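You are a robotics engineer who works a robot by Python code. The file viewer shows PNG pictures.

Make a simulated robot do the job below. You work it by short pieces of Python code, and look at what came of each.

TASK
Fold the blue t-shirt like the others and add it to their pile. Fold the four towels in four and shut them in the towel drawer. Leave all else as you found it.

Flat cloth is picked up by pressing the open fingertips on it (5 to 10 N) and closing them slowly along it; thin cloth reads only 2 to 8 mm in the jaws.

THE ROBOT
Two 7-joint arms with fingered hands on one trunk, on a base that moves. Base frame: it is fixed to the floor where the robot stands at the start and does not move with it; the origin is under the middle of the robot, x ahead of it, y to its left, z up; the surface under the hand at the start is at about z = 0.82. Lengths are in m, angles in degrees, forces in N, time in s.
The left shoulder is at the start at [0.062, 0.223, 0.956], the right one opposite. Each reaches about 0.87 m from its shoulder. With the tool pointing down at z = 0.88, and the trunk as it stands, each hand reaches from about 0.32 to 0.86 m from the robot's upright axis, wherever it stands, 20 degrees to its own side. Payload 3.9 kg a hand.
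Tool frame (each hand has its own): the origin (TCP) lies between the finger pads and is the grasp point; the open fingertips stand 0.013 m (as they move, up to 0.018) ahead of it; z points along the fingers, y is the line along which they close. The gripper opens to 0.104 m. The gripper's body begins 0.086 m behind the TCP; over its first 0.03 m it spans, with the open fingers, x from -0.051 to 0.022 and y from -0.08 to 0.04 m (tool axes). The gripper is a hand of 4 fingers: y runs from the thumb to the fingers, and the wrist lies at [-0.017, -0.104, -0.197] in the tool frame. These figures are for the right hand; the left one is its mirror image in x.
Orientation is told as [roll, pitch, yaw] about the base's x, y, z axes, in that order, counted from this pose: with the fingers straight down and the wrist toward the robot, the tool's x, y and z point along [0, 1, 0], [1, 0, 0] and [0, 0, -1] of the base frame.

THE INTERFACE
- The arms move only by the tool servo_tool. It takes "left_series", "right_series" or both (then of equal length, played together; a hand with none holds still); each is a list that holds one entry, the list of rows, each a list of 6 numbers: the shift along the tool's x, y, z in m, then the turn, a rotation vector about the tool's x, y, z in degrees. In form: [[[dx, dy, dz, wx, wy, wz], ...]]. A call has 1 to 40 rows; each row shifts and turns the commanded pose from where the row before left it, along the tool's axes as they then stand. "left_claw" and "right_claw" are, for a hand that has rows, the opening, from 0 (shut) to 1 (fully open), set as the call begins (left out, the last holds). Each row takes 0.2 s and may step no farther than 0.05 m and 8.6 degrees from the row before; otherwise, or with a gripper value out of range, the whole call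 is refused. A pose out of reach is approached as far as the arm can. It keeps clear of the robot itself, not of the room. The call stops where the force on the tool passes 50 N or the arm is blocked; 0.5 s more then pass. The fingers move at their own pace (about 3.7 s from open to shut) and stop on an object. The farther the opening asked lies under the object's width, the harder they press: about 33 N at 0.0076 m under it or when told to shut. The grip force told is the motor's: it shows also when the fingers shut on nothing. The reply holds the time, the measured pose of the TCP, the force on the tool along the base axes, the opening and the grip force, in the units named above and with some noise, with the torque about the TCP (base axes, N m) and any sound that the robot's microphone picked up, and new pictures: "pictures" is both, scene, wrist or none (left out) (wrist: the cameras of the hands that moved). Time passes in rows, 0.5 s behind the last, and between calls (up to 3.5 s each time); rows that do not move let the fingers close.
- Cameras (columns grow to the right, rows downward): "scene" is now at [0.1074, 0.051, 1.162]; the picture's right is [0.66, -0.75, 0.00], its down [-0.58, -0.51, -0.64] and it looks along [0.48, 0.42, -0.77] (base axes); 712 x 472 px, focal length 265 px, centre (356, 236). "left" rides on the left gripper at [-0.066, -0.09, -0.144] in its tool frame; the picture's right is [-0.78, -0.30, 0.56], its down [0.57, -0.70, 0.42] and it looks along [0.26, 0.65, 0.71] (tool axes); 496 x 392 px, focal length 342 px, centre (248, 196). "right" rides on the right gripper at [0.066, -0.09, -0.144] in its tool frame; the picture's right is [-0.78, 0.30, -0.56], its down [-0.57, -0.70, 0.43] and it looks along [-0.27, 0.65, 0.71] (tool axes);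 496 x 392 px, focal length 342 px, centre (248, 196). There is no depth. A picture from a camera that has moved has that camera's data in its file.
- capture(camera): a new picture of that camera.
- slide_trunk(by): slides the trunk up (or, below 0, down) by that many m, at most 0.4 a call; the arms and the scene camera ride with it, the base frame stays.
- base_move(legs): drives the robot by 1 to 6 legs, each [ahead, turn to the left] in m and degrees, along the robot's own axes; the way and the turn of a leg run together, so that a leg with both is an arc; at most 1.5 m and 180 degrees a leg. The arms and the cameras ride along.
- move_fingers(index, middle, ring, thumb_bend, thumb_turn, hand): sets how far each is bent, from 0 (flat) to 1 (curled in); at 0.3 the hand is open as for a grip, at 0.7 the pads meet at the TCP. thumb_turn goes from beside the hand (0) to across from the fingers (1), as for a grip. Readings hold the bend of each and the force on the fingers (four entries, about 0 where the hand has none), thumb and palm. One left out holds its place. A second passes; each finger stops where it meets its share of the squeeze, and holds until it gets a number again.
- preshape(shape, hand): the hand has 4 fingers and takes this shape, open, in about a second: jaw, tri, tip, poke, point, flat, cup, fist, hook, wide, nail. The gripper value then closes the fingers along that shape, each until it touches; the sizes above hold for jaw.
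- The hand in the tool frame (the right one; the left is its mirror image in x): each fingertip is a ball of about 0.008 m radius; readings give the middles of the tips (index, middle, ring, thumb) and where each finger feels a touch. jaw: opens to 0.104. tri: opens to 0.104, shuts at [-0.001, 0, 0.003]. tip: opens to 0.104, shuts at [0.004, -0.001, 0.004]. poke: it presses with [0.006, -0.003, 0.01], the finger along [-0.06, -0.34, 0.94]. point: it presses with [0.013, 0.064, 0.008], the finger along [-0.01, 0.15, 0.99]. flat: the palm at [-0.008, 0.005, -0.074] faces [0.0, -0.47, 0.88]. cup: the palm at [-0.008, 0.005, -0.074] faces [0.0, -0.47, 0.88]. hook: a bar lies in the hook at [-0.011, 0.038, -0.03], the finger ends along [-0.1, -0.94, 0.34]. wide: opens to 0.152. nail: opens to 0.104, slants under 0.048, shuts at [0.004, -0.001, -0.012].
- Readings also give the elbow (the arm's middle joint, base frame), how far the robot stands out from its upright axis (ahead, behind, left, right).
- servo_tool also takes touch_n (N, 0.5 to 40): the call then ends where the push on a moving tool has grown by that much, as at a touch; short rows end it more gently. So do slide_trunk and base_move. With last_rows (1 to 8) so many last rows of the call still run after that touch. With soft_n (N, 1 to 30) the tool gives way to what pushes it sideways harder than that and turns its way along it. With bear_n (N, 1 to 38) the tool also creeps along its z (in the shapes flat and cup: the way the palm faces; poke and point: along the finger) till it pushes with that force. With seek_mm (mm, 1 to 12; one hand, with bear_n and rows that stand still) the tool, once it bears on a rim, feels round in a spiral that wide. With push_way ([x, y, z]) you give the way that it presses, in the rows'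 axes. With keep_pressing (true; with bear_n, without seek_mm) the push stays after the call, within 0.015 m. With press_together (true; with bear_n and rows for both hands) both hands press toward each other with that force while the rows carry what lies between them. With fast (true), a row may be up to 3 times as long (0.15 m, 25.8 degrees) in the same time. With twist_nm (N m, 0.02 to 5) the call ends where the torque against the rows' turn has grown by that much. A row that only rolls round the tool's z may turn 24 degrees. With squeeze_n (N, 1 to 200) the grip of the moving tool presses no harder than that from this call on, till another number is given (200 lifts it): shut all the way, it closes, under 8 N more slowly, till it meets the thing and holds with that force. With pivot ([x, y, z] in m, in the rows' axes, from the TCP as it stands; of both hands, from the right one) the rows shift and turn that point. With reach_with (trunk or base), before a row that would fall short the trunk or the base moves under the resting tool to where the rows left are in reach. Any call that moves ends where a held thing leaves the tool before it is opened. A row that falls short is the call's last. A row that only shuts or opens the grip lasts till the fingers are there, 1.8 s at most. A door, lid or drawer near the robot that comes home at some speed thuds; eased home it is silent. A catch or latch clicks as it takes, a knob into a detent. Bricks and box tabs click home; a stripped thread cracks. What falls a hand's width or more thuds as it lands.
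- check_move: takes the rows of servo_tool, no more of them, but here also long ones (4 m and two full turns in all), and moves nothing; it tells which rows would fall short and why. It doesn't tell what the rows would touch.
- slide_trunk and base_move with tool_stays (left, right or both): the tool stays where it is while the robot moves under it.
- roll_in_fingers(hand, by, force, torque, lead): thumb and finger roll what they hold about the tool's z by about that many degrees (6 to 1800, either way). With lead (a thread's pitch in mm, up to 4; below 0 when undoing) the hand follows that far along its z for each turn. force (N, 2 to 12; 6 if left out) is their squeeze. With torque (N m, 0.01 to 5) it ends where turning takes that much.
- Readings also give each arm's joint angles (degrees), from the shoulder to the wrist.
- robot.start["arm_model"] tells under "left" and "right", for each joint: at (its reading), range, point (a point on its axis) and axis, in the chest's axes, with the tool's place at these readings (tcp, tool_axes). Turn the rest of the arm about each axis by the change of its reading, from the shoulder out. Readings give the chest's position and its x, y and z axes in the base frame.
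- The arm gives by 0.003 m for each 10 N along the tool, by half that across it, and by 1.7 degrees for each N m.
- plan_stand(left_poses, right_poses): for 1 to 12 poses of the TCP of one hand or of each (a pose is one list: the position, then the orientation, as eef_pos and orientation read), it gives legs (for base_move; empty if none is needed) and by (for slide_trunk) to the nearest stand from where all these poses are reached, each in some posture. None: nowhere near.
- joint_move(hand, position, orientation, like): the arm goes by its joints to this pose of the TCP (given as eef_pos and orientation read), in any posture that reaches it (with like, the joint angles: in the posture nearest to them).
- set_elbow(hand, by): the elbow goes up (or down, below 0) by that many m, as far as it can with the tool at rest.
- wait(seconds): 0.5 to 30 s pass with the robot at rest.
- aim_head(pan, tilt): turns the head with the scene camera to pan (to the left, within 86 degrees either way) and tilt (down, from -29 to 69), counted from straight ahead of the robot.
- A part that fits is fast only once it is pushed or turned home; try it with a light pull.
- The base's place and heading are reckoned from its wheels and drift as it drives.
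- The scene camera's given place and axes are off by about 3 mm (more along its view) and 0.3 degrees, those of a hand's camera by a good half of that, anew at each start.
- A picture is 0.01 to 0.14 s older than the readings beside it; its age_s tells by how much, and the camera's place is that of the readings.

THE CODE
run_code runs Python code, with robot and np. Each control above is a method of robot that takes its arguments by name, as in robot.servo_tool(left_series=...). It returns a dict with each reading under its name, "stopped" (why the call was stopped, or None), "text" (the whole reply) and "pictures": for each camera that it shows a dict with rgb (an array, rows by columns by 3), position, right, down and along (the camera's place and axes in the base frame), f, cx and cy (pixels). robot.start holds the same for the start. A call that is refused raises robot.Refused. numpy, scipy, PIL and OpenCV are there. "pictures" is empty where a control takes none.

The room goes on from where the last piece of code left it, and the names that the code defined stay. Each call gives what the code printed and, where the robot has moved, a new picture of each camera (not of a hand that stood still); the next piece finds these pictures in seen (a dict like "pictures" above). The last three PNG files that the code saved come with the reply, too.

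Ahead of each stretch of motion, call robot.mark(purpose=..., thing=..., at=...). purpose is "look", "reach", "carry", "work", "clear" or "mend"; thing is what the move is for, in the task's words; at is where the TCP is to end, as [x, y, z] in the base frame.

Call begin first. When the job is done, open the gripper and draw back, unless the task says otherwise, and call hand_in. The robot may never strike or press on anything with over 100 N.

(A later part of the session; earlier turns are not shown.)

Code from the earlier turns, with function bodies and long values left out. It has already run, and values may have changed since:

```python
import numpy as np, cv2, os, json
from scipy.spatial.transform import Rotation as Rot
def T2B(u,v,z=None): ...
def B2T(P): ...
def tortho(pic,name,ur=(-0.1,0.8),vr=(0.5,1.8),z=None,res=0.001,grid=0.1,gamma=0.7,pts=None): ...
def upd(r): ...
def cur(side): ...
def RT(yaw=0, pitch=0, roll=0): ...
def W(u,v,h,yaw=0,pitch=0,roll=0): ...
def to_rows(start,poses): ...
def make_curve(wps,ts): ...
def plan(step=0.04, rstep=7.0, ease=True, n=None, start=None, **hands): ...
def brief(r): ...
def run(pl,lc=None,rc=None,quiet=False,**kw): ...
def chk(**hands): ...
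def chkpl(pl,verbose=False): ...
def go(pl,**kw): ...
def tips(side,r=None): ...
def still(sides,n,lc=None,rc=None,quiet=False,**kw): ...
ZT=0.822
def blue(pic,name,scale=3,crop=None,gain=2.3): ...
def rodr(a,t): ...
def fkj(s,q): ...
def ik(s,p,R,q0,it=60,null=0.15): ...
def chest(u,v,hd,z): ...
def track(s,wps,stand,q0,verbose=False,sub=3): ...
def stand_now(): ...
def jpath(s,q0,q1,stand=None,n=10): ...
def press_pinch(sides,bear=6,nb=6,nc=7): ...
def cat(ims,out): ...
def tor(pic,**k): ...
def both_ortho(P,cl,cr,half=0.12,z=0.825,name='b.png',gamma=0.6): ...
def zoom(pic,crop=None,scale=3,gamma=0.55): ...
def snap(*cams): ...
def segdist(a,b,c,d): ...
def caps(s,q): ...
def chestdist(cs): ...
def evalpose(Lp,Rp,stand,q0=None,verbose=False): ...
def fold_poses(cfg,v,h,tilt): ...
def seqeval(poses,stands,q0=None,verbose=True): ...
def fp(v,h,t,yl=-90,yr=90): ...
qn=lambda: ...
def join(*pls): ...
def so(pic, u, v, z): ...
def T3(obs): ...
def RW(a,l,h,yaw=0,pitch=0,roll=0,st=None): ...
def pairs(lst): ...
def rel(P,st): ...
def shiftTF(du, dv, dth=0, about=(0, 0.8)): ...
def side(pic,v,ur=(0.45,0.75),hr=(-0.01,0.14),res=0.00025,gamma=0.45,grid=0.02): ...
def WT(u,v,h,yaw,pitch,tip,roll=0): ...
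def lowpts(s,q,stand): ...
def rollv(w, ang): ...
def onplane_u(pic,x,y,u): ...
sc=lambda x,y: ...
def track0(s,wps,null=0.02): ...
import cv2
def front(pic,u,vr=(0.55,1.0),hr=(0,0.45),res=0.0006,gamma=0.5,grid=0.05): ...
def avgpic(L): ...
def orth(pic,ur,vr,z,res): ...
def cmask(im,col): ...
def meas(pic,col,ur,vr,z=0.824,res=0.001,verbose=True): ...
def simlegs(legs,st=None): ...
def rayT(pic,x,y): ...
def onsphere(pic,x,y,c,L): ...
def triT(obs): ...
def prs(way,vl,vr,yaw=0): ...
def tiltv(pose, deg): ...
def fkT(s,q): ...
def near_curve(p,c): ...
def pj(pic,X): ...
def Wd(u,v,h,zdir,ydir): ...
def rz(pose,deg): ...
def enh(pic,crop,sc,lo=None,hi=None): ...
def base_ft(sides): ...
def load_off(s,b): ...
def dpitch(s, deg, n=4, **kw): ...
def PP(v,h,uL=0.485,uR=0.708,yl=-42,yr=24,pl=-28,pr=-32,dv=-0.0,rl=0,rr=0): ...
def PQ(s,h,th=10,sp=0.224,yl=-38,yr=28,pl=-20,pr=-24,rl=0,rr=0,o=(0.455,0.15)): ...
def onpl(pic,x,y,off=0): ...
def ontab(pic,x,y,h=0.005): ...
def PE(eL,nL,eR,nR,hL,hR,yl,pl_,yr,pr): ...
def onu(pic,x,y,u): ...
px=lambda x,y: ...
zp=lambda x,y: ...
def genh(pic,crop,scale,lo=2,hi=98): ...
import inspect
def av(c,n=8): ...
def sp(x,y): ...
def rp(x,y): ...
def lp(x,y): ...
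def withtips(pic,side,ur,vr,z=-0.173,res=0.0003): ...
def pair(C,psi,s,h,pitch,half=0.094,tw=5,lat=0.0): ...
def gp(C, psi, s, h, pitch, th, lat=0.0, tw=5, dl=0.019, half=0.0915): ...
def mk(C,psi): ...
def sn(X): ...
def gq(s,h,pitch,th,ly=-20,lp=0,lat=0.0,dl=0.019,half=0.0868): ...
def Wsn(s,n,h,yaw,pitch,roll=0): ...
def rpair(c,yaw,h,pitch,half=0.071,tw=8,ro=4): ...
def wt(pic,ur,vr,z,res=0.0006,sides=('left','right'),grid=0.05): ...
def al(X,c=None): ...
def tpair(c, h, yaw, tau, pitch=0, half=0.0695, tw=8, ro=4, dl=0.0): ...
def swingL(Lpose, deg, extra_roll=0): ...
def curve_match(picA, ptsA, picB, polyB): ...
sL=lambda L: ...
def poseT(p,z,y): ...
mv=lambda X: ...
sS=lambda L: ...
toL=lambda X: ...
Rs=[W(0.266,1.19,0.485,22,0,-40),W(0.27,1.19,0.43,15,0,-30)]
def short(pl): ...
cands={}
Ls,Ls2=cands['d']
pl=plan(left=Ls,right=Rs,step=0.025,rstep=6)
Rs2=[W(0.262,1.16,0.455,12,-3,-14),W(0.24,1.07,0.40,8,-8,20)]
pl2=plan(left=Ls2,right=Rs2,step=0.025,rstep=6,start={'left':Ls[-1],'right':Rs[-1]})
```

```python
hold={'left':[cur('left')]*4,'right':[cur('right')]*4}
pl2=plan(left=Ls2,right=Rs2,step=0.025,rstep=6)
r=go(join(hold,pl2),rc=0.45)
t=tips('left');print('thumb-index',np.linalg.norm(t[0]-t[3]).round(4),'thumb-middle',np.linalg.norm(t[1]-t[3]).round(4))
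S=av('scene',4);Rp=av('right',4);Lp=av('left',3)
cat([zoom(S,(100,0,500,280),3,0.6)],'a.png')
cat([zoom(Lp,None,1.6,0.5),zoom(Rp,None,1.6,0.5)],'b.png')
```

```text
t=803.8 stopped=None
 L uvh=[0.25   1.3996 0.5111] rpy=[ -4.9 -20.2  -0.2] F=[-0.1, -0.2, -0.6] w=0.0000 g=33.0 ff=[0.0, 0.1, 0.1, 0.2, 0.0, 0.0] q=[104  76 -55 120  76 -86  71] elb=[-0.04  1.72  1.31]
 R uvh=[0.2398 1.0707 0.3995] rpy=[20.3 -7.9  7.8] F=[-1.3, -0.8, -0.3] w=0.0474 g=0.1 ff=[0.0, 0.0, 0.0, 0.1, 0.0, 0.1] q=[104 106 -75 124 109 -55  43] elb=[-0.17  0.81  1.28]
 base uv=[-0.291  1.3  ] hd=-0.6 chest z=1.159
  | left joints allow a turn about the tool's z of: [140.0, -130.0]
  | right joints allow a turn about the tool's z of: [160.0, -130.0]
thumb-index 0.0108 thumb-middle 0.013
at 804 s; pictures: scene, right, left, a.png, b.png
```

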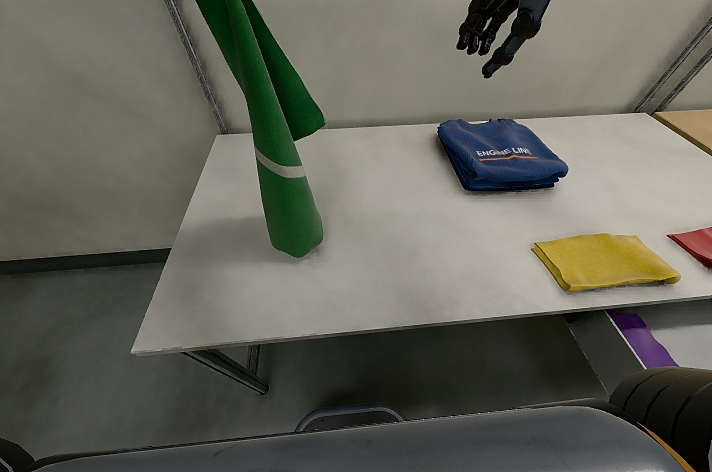

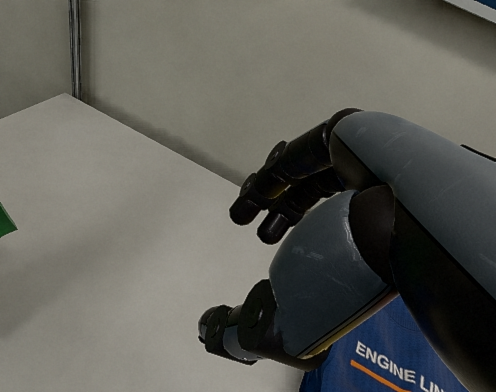

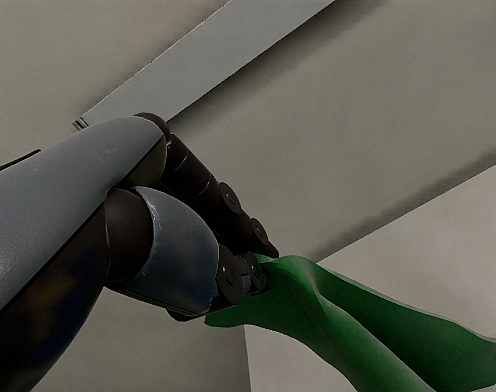

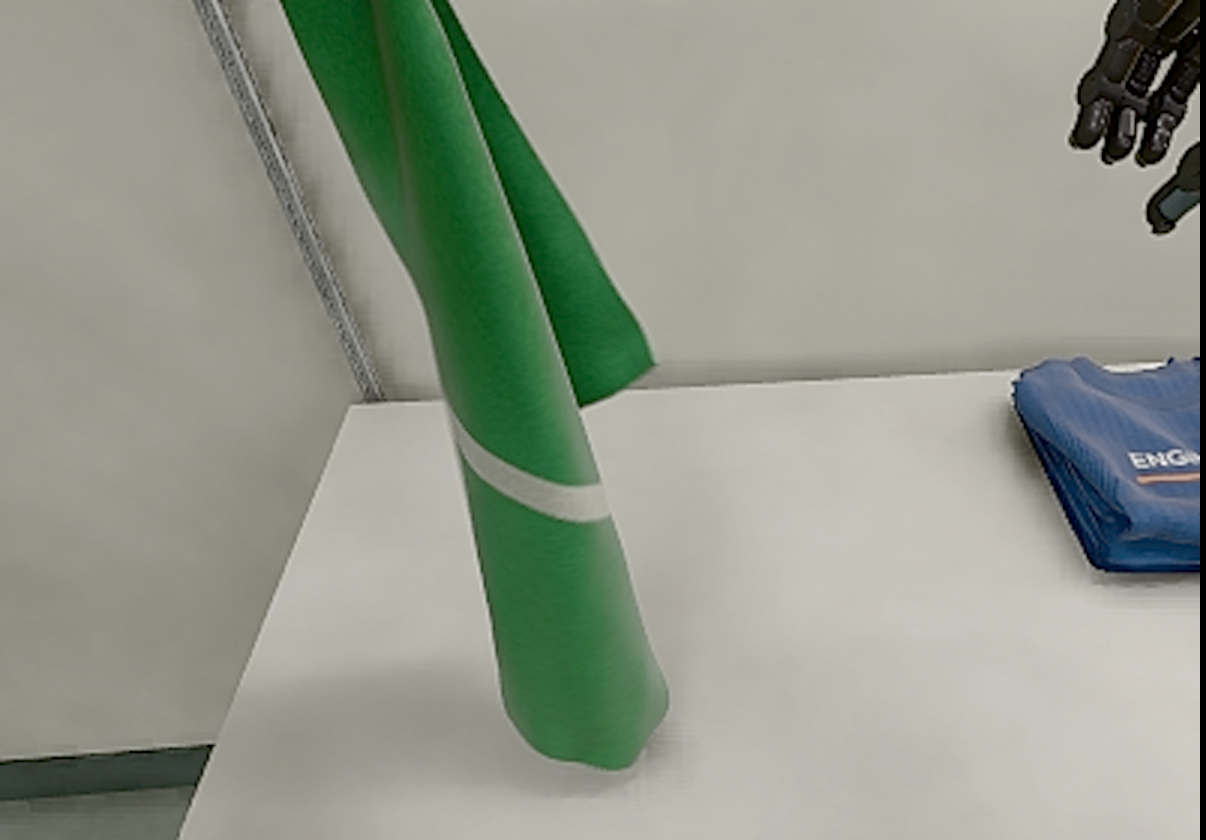

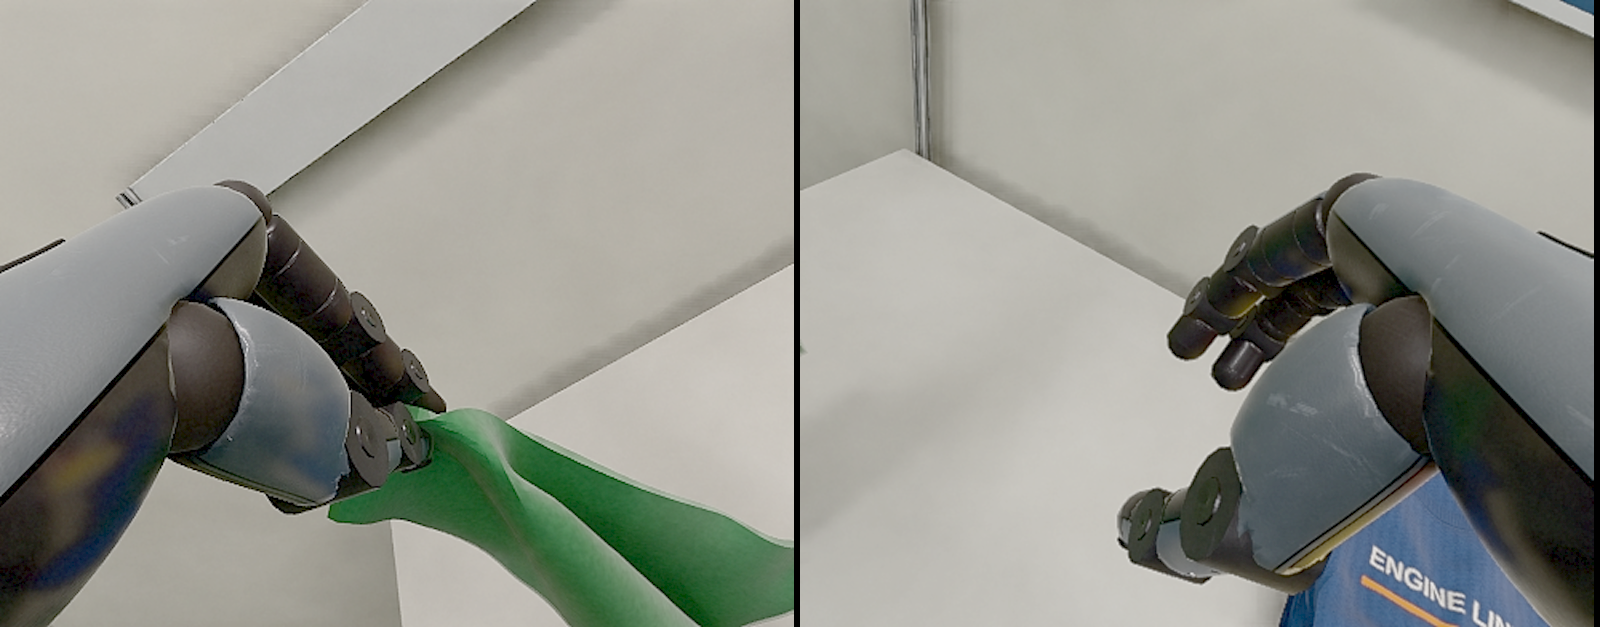

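```python
S=av('scene',6);Rp=av('right',4);Lp=av('left',4)
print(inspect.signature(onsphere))
cat([zoom(S,(220,20,360,180),6,0.55),zoom(Lp,(250,200,496,392),3,0.5)],'a.png')
cat([zoom(Rp,(0,120,160,300),3,0.5)],'b.png')
```

```text
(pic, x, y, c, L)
at 808 s; pictures: a.png, b.png
```

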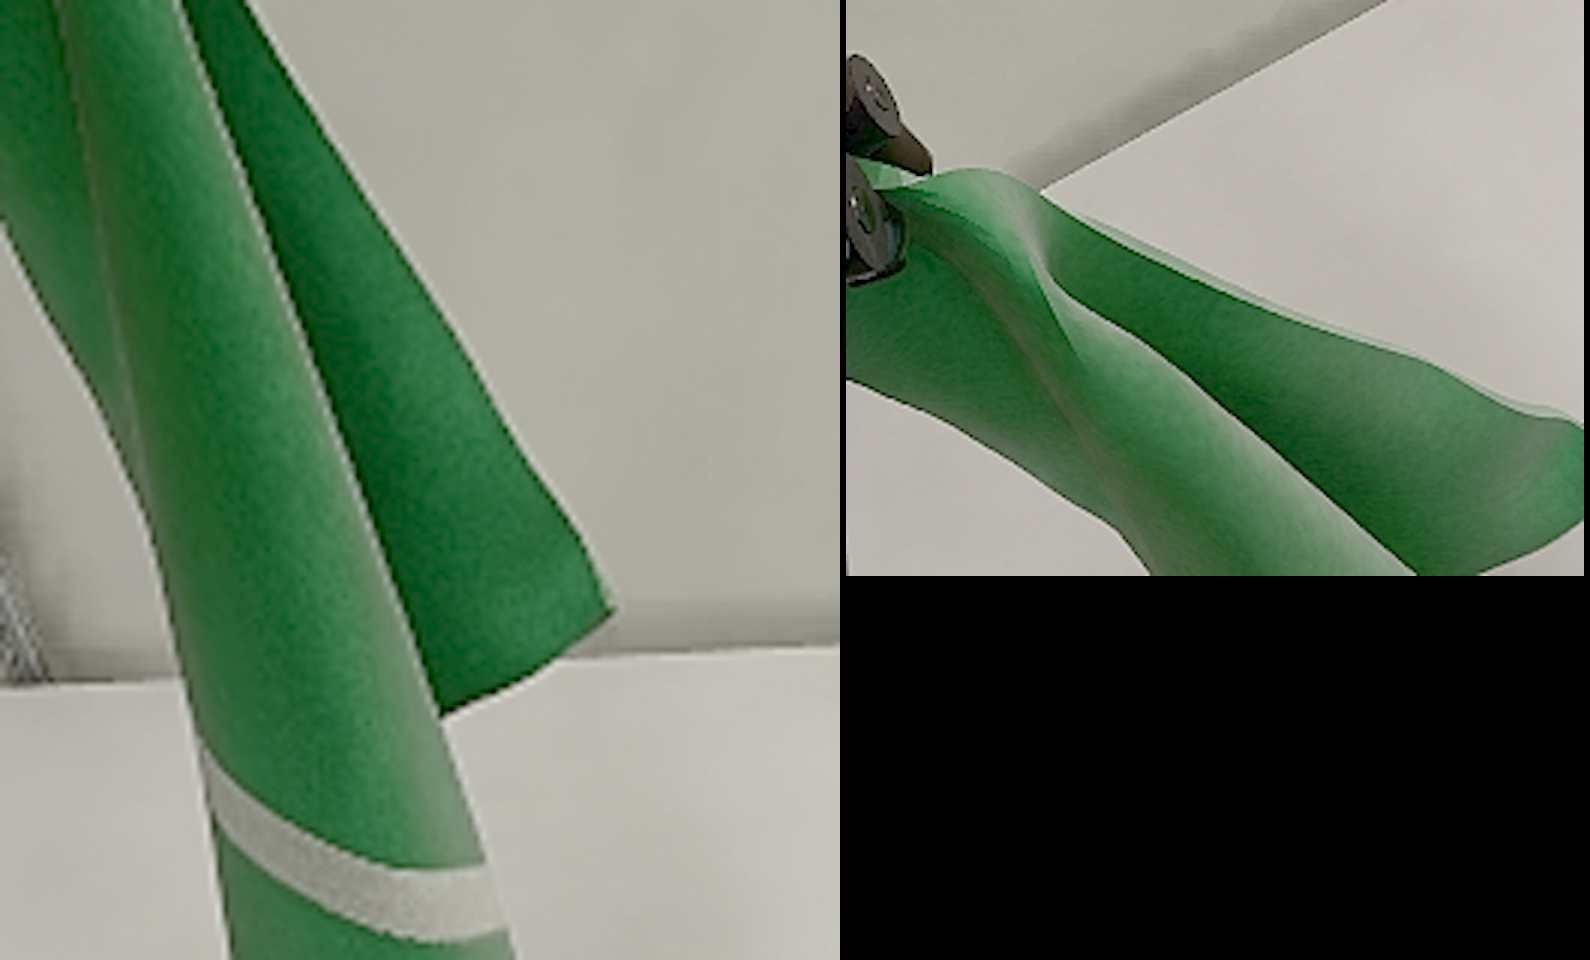

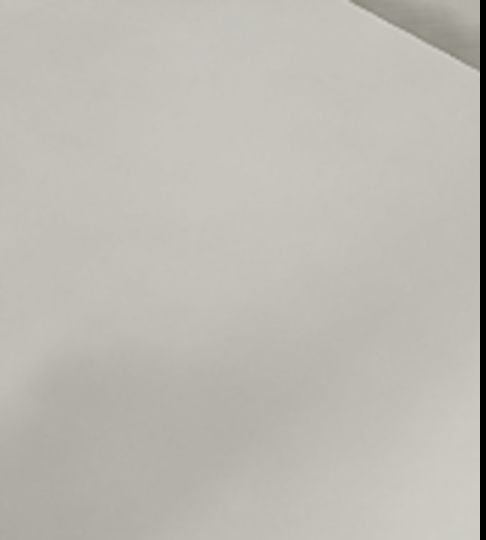

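```python
Lt_=B2T(cur('left')[0])-[0,0,ZT]
print('sphere',onsphere(S,322.5,121.7,Lt_,0.255))
sS=lambda L:[(220+x/6,20+y/6) for x,y in L]; sL=lambda L:[(250+(x-846)/3,200+y/3) for x,y in L]
sh=curve_match(Lp,sL([(1200,278),(1300,322),(1420,362),(1510,408),(1560,418),(1582,426)]),S,sS([(245,0),(330,135),(420,280),(500,420),(545,490),(580,540),(600,580),(615,610)]))
lg=curve_match(Lp,sL([(1582,520),(1540,550),(1490,572)]),S,sS([(615,610),(560,655),(500,692),(442,715)]))
print(sh,np.linalg.norm(sh-Lt_,axis=1).round(3));print(lg)
```

```text
sphere [array([0.029, 1.297, 0.436]), array([0.312, 1.307, 0.282])]
[[0.2702 1.3602 0.4243]
 [0.2671 1.3471 0.399 ]
 [0.2769 1.3273 0.3484]
 [0.2667 1.315  0.331 ]
 [0.2728 1.3046 0.3043]
 [0.2671 1.3031 0.3069]] [0.097 0.125 0.18  0.2   0.229 0.226]
[[0.2476 1.3159 0.3084]
 [0.2488 1.3278 0.3002]
 [0.2528 1.341  0.291 ]]
at 808 s; pictures: none, as the robot has not moved
```

```python
Rq=W(0.275,1.205,0.355,0,0,58)
pl=plan(right=[Rq],step=0.025,rstep=6)
if chkpl(pl,True):
    robot.mark(purpose='mend',thing='green towel',at=list(map(float,W(0.275,1.32,0.30)[0])))
    r=go(pl,rc=0.5)
```

```text
every row is in reach
t=812.9 stopped=None
 L uvh=[0.2498 1.3994 0.5105] rpy=[ -5.  -20.2  -0.2] F=[-0.6, -0.2, -0.2] w=0.0000 g=33.2 ff=[0.0, 0.1, 0.0, 0.0, 0.0, 0.1] q=[104  76 -55 120  76 -86  72] elb=[-0.04  1.72  1.31]
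 R uvh=[0.2753 1.2046 0.3553] rpy=[57.9  0.   0. ] F=[-0.9, -1.0, -0.7] w=0.0510 g=0.1 ff=[0.0, 0.1, 0.0, 0.0, 0.0, 0.1] q=[ 98  94 -85 127 104 -21  76] elb=[-0.11  0.82  1.28]
 base uv=[-0.291  1.3  ] hd=-0.6 chest z=1.159
  | right joints allow a turn about the tool's z of: [140.0, -10.0]
at 813 s; pictures: scene, right
```

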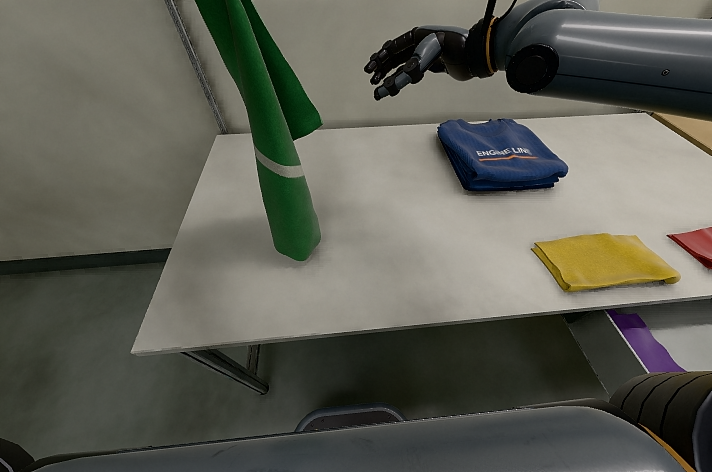

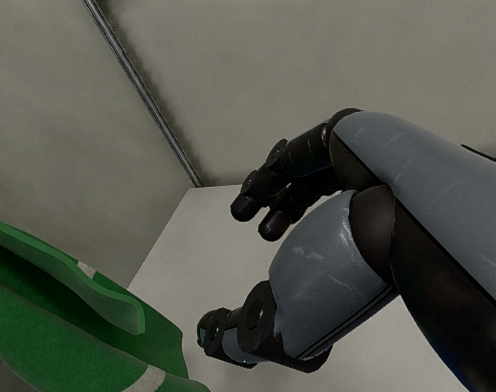

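```python
S=av('scene',3);Rp=av('right',3);Lp=av('left',3);S_b=av('scene',3)
print('scene change',np.abs(S['rgb'].astype(float)-S_b['rgb']).max(2)[100:140,300:340].max())
cat([zoom(S,(240,40,380,180),6,0.55),zoom(Rp,None,2,0.5)],'a.png')
```

```text
scene change 2.0
at 814 s; pictures: a.png
```

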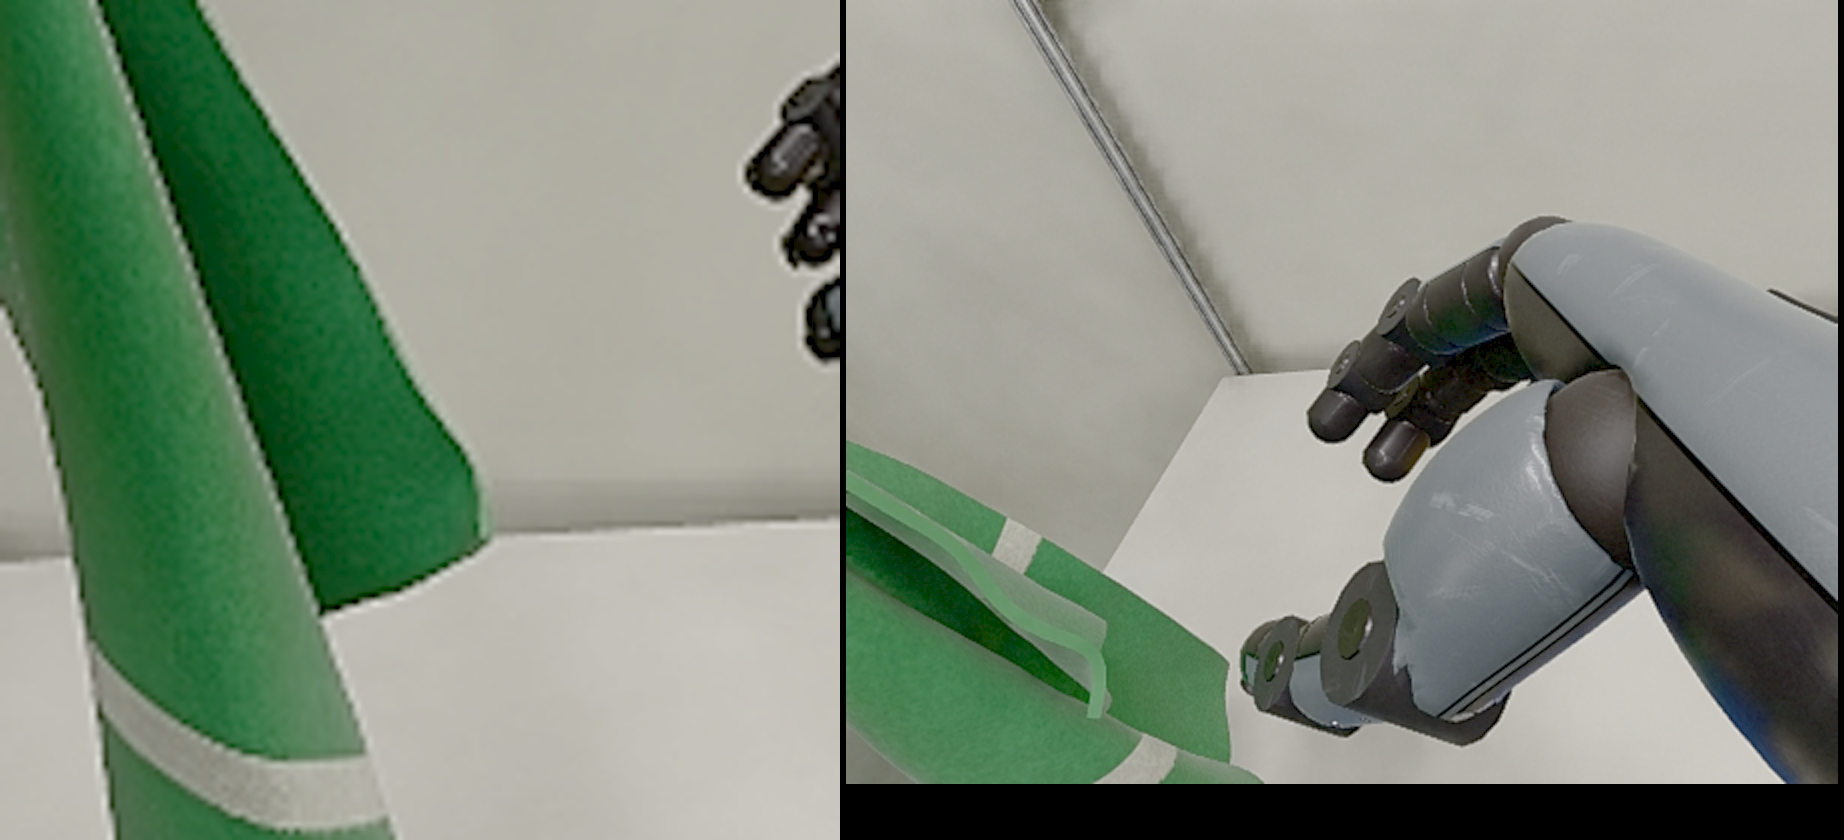

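```python
sS=lambda L:[(240+x/6,40+y/6) for x,y in L]; sR=lambda L:[((x-846)/2,y/2) for x,y in L]
Cn2,e=triT([(S,321.3,129.7),(Rp,124,357.5)]);print(Cn2,e)
sh=curve_match(Rp,sR([(1097,690),(1090,652),(1050,635),(1000,600),(960,550),(900,510),(850,480)]),S,sS([(488,538),(484,500),(470,460),(430,405),(390,335),(350,250),(290,160),(200,0)]))
lg=curve_match(Rp,sR([(1106,625),(1108,700)]),S,sS([(488,538),(440,572),(390,593),(322,612)]))
Rc=cur('right');toR=lambda X:(Rc[1].T@(T2B(X[0],X[1],X[2]+ZT)-Rc[0])).round(4)
print('corner',toR(Cn2));print('short',[toR(X).tolist() for X in sh]);print('long',[toR(X).tolist() for X in lg]);print(sh)
cat([zoom(Rp,(0,200,220,392),4.5,0.45)],'a.png')
```

```text
[0.2345 1.3047 0.3063] [0.0046, 0.0046]
corner [ 0.0117 -0.0408  0.1108]
short [[0.0118, -0.0343, 0.113], [0.0191, -0.0263, 0.11], [0.0344, -0.0288, 0.105], [0.0539, -0.027, 0.104], [0.0731, -0.0202, 0.1019], [0.0943, -0.0196, 0.0982], [0.11, -0.0197, 0.0967]]
long [[0.0054, 0.0054, 0.1831], [0.0091, -0.0346, 0.1129]]
[[0.241  1.3066 0.3052]
 [0.249  1.3079 0.313 ]
 [0.2465 1.3118 0.3287]
 [0.2482 1.3213 0.3457]
 [0.255  1.3298 0.3631]
 [0.2556 1.3379 0.383 ]
 [0.2555 1.345  0.3971]]
at 814 s; pictures: a.png
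```

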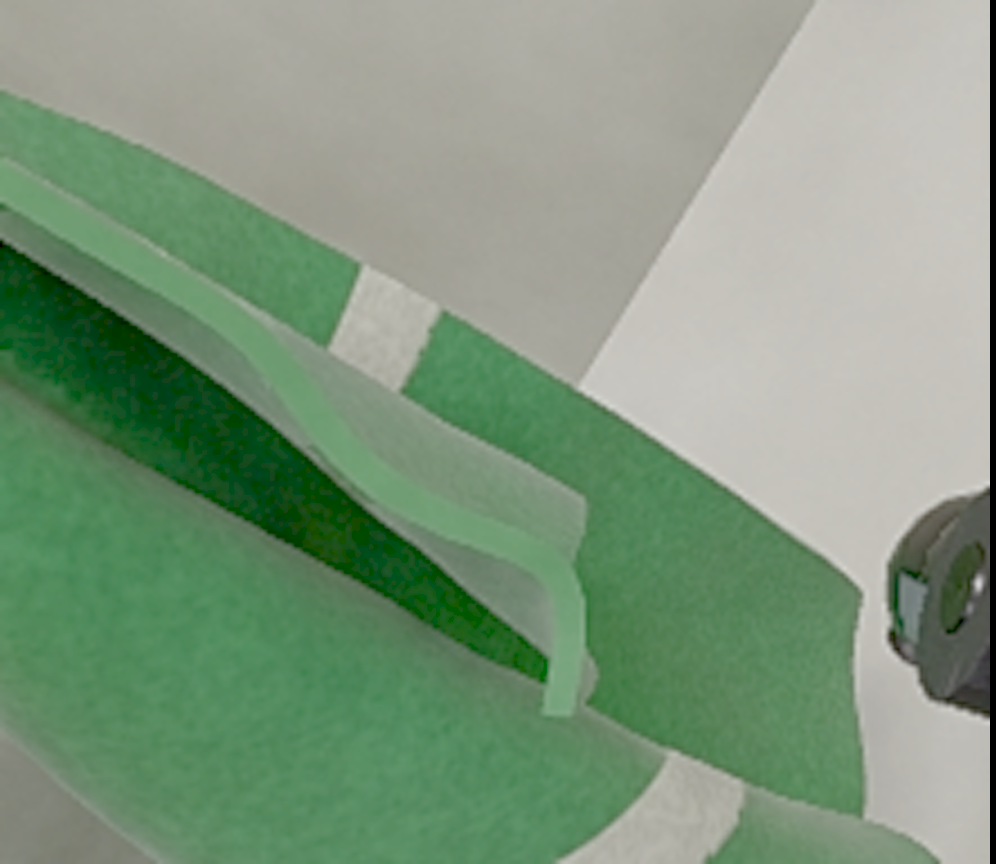

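```python
tp=tips('right')-[0,0,ZT]
print([pj(S,t).round(1).tolist() for t in tp],'seen index (369.2,67.5) middle (375.3,80)')
dxy=(pj(S,tp[0])-[369.2,67.5]+pj(S,tp[1])-[375.3,80])/2;print(dxy)
sS=lambda L:[(240+x/6+dxy[0],40+y/6+dxy[1]) for x,y in L]
sh=curve_match(Rp,sR([(1097,690),(1090,652),(1050,635),(1000,600),(960,550),(900,510),(850,480)]),S,sS([(488,538),(484,500),(470,460),(430,405),(390,335),(350,250),(290,160),(200,0)]))
print(triT([(S,321.3+dxy[0],129.7+dxy[1]),(Rp,124,357.5)]));print('short',[toR(X).tolist() for X in sh])
E=toR(sh[2])
ang=20
Rn=Rc[1]@Rot.from_euler('x',-ang,degrees=True).as_matrix();print('new z in old',(Rc[1].T@Rn[:,2]).round(2))
Rpre=(Rc[0]+Rc[1]@E-0.04*Rn[:,2],Rn)
pl=plan(right=[Rpre],step=0.018,rstep=5)
print(chkpl(pl,True))
```

```text
[[374.8, 73.7], [380.4, 84.5], [387.9, 94.5], [384.6, 97.6]] seen index (369.2,67.5) middle (375.3,80)
[5.32158457 5.39515249]
(array([0.2321, 1.3003, 0.3032]), [0.0011, 0.0011])
short [[0.0117, -0.0366, 0.105], [0.0201, -0.0279, 0.1039], [0.0347, -0.0293, 0.1029], [0.054, -0.028, 0.1006], [0.0729, -0.0215, 0.0977], [0.0938, -0.0204, 0.0958], [0.1098, -0.0204, 0.0938]]
new z in old [0.   0.34 0.94]
every row is in reach
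True
at 814 s; pictures: scene
```

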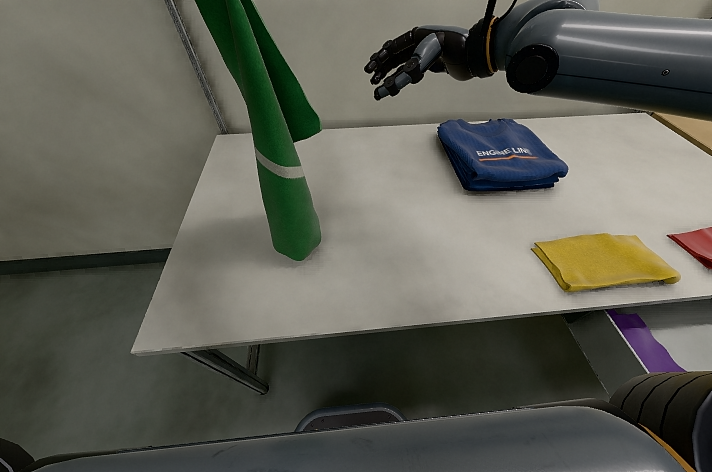

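```python
r=go(pl)
```

```text
t=815.4 stopped=None
 L uvh=[0.25   1.3995 0.5103] rpy=[ -5.  -20.2  -0.2] F=[-0.6, -0.3, -0.1] w=0.0000 g=33.3 ff=[0.0, 0.0, 0.0, 0.1, 0.1, 0.0] q=[104  76 -55 120  76 -86  72] elb=[-0.04  1.72  1.31]
 R uvh=[0.2327 1.2781 0.3502] rpy=[ 59.8 -10.5 -17.1] F=[-1.4, -0.9, -0.9] w=0.0510 g=0.1 ff=[0.0, 0.1, 0.0, 0.2, 0.1, 0.1] q=[ 83  87 -79 143  19 -42 152] elb=[-0.08  0.82  1.24]
 base uv=[-0.291  1.3  ] hd=-0.6 chest z=1.160
  | right joints allow a turn about the tool's z of: [130.0, -360.0]
at 815 s; pictures: scene, right
```

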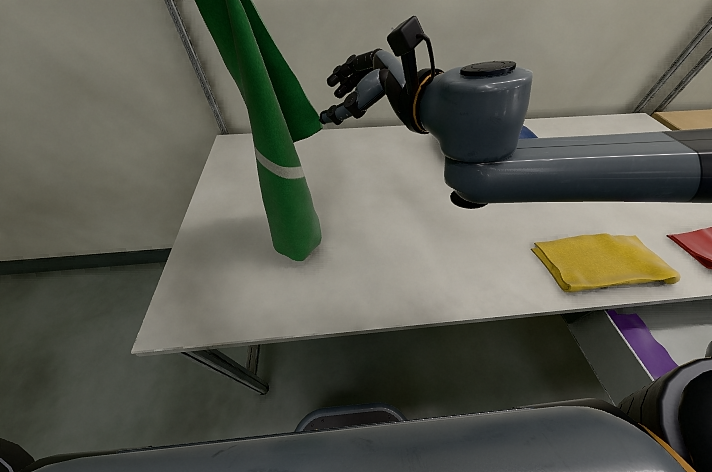

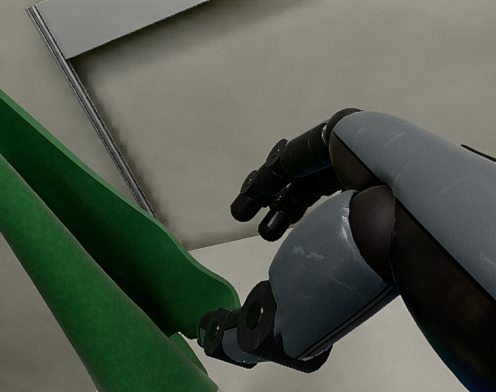

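```python
S=av('scene',3);Rp=av('right',3)
im=zoom(Rp,None,2,0.45).copy()
for X in sh: p=pj(Rp,X)*2;cv2.circle(im,(int(p[0]),int(p[1])),4,(255,0,0),-1)
im2=zoom(S,(240,40,380,180),6,0.55).copy()
for X in sh: p=(pj(S,X)-dxy-[240,40])*6;cv2.circle(im2,(int(p[0]),int(p[1])),4,(255,0,0),-1)
cat([im2,im],'a.png')
```

```text
at 816 s; pictures: a.png
```

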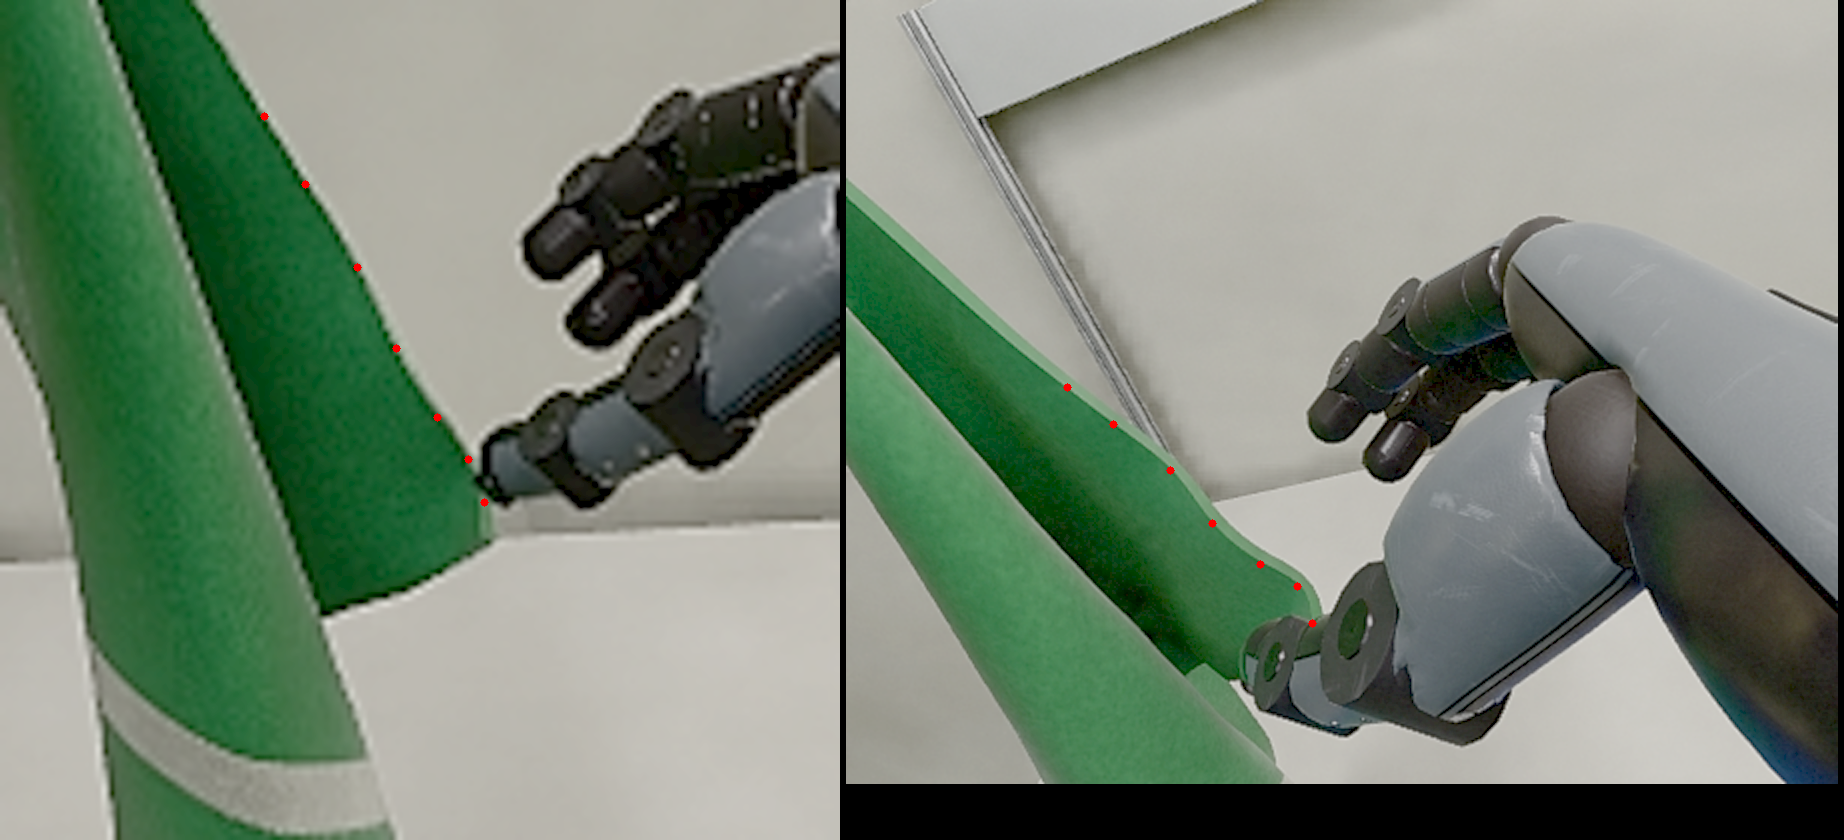

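```python
Rc=cur('right')
Rg=(Rc[0]+Rc[1]@np.array([0.0,0.001,0.060]),Rc[1])
pl=plan(right=[Rg],step=0.018)
if chkpl(pl,True):
    r=go(pl,rc=0.33,quiet=True)
    r=still(['right'],7,rc=0)
    for s in ('left','right'):
        t=tips(s);print(s,'thumb-index',np.linalg.norm(t[0]-t[3]).round(4),'thumb-middle',np.linalg.norm(t[1]-t[3]).round(4))
    print('pinch distance',np.linalg.norm(cur('left')[0]-cur('right')[0]))
    S=av('scene',3);Rp=av('right',3)
    cat([zoom(S,(240,40,380,180),6,0.55),zoom(Rp,None,2,0.45)],'a.png')
```

```text
every row is in reach
t=820.5 stopped=None
 L uvh=[0.25   1.3995 0.5102] rpy=[ -5.  -20.2  -0.2] F=[-0.5, -0.3, -0.5] w=0.0000 g=33.4 ff=[0.0, 0.0, 0.0, 0.0, 0.0, 0.0] q=[104  76 -55 120  76 -86  72] elb=[-0.04  1.72  1.31]
 R uvh=[0.2541 1.3261 0.3205] rpy=[ 59.6 -10.5 -17. ] F=[-0.9, -0.9, -0.5] w=0.0000 g=32.8 ff=[0.0, 0.0, 0.0, 0.0, 0.0, 0.0] q=[ 82  73 -82 136  13 -48 154] elb=[-0.02  0.86  1.22]
 base uv=[-0.291  1.3  ] hd=-0.6 chest z=1.159
  | right joints allow a turn about the tool's z of: [80.0, -360.0]
left thumb-index 0.0111 thumb-middle 0.0123
right thumb-index 0.0146 thumb-middle 0.0158
pinch distance 0.2034472413182347
at 821 s; pictures: scene, right, a.png
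```

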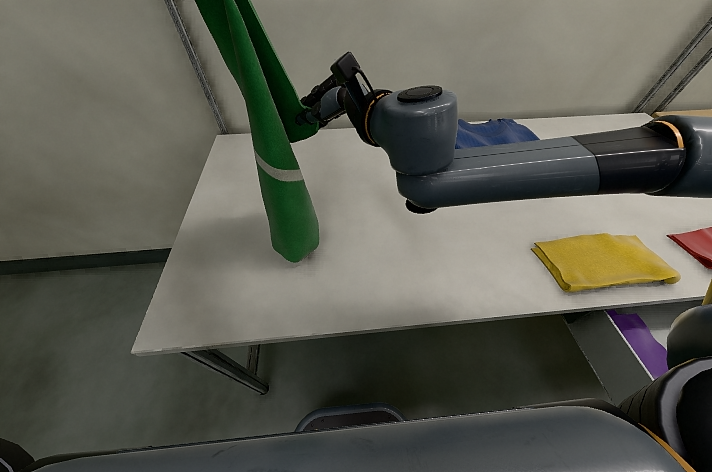

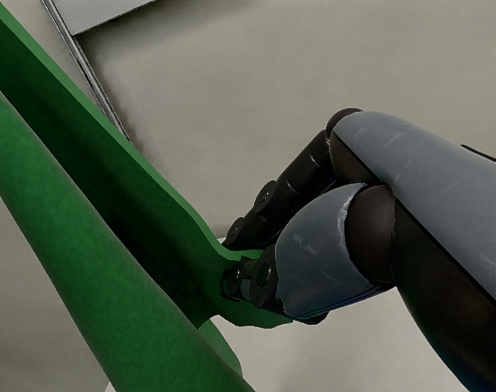

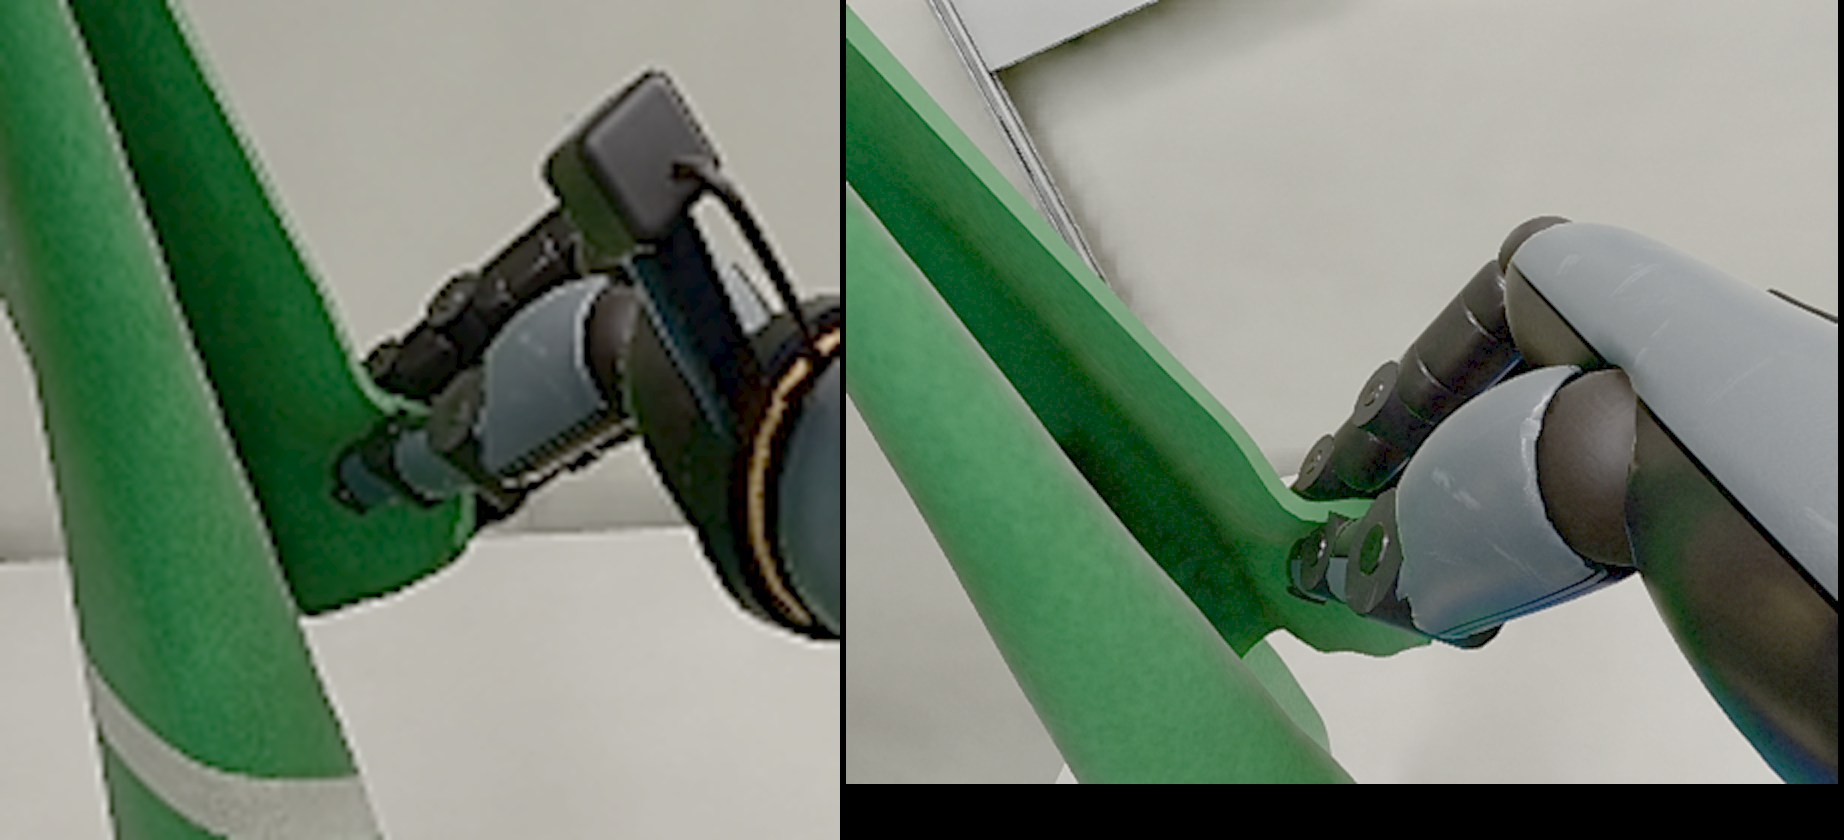

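```python
Ls=[W(0.26,1.415,0.50,3,-18,-4),W(0.275,1.43,0.46,12,-14,0)]
Rs=[W(0.285,1.245,0.385,2,-10,32),W(0.325,1.222,0.46,14,-14,0)]
pl=plan(left=Ls,right=Rs,step=0.022,rstep=6)
print(np.round([np.linalg.norm(a[0]-c[0]) for a,c in zip(pl['left'],pl['right'])],3))
if chkpl(pl,True):
    r=go(pl)
    for s in ('left','right'):
        t=tips(s);print(s,'thumb-index',np.linalg.norm(t[0]-t[3]).round(4),'thumb-middle',np.linalg.norm(t[1]-t[3]).round(4))
    S=av('scene',3);Rp=av('right',3);Lp=av('left',3)
    cat([zoom(S,(100,0,500,300),3,0.6)],'a.png')
    cat([zoom(Lp,None,1.6,0.5),zoom(Rp,None,1.6,0.5)],'b.png')
```

```text
[0.203 0.202 0.203 0.205 0.206 0.207 0.206 0.206 0.206 0.208 0.21  0.212
 0.214]
every row is in reach
t=823.7 stopped=None
 L uvh=[0.2751 1.4306 0.4601] rpy=[  0.1 -13.8  12.3] F=[-0.3, -1.5, 0.0] w=0.0000 g=32.7 ff=[0.0, 0.1, 0.0, 0.0, 0.0, 0.0] q=[105  72 -63 117  73 -96  78] elb=[-0.02  1.7   1.31]
 R uvh=[0.3242 1.2224 0.4602] rpy=[  0.  -13.7  13.6] F=[-1.3, 0.3, -0.8] w=0.0000 g=33.4 ff=[0.1, 0.1, 0.0, 0.0, 0.0, 0.0] q=[122  69 -87 106  87 -63  55] elb=[-0.04  0.91  1.36]
 base uv=[-0.291  1.3  ] hd=-0.6 chest z=1.158
  | left joints allow a turn about the tool's z of: [150.0, -70.0]
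  | right joints allow a turn about the tool's z of: [50.0, -110.0]
left thumb-index 0.012 thumb-middle 0.0131
right thumb-index 0.0148 thumb-middle 0.0161
at 824 s; pictures: scene, right, left, a.png, b.png
```

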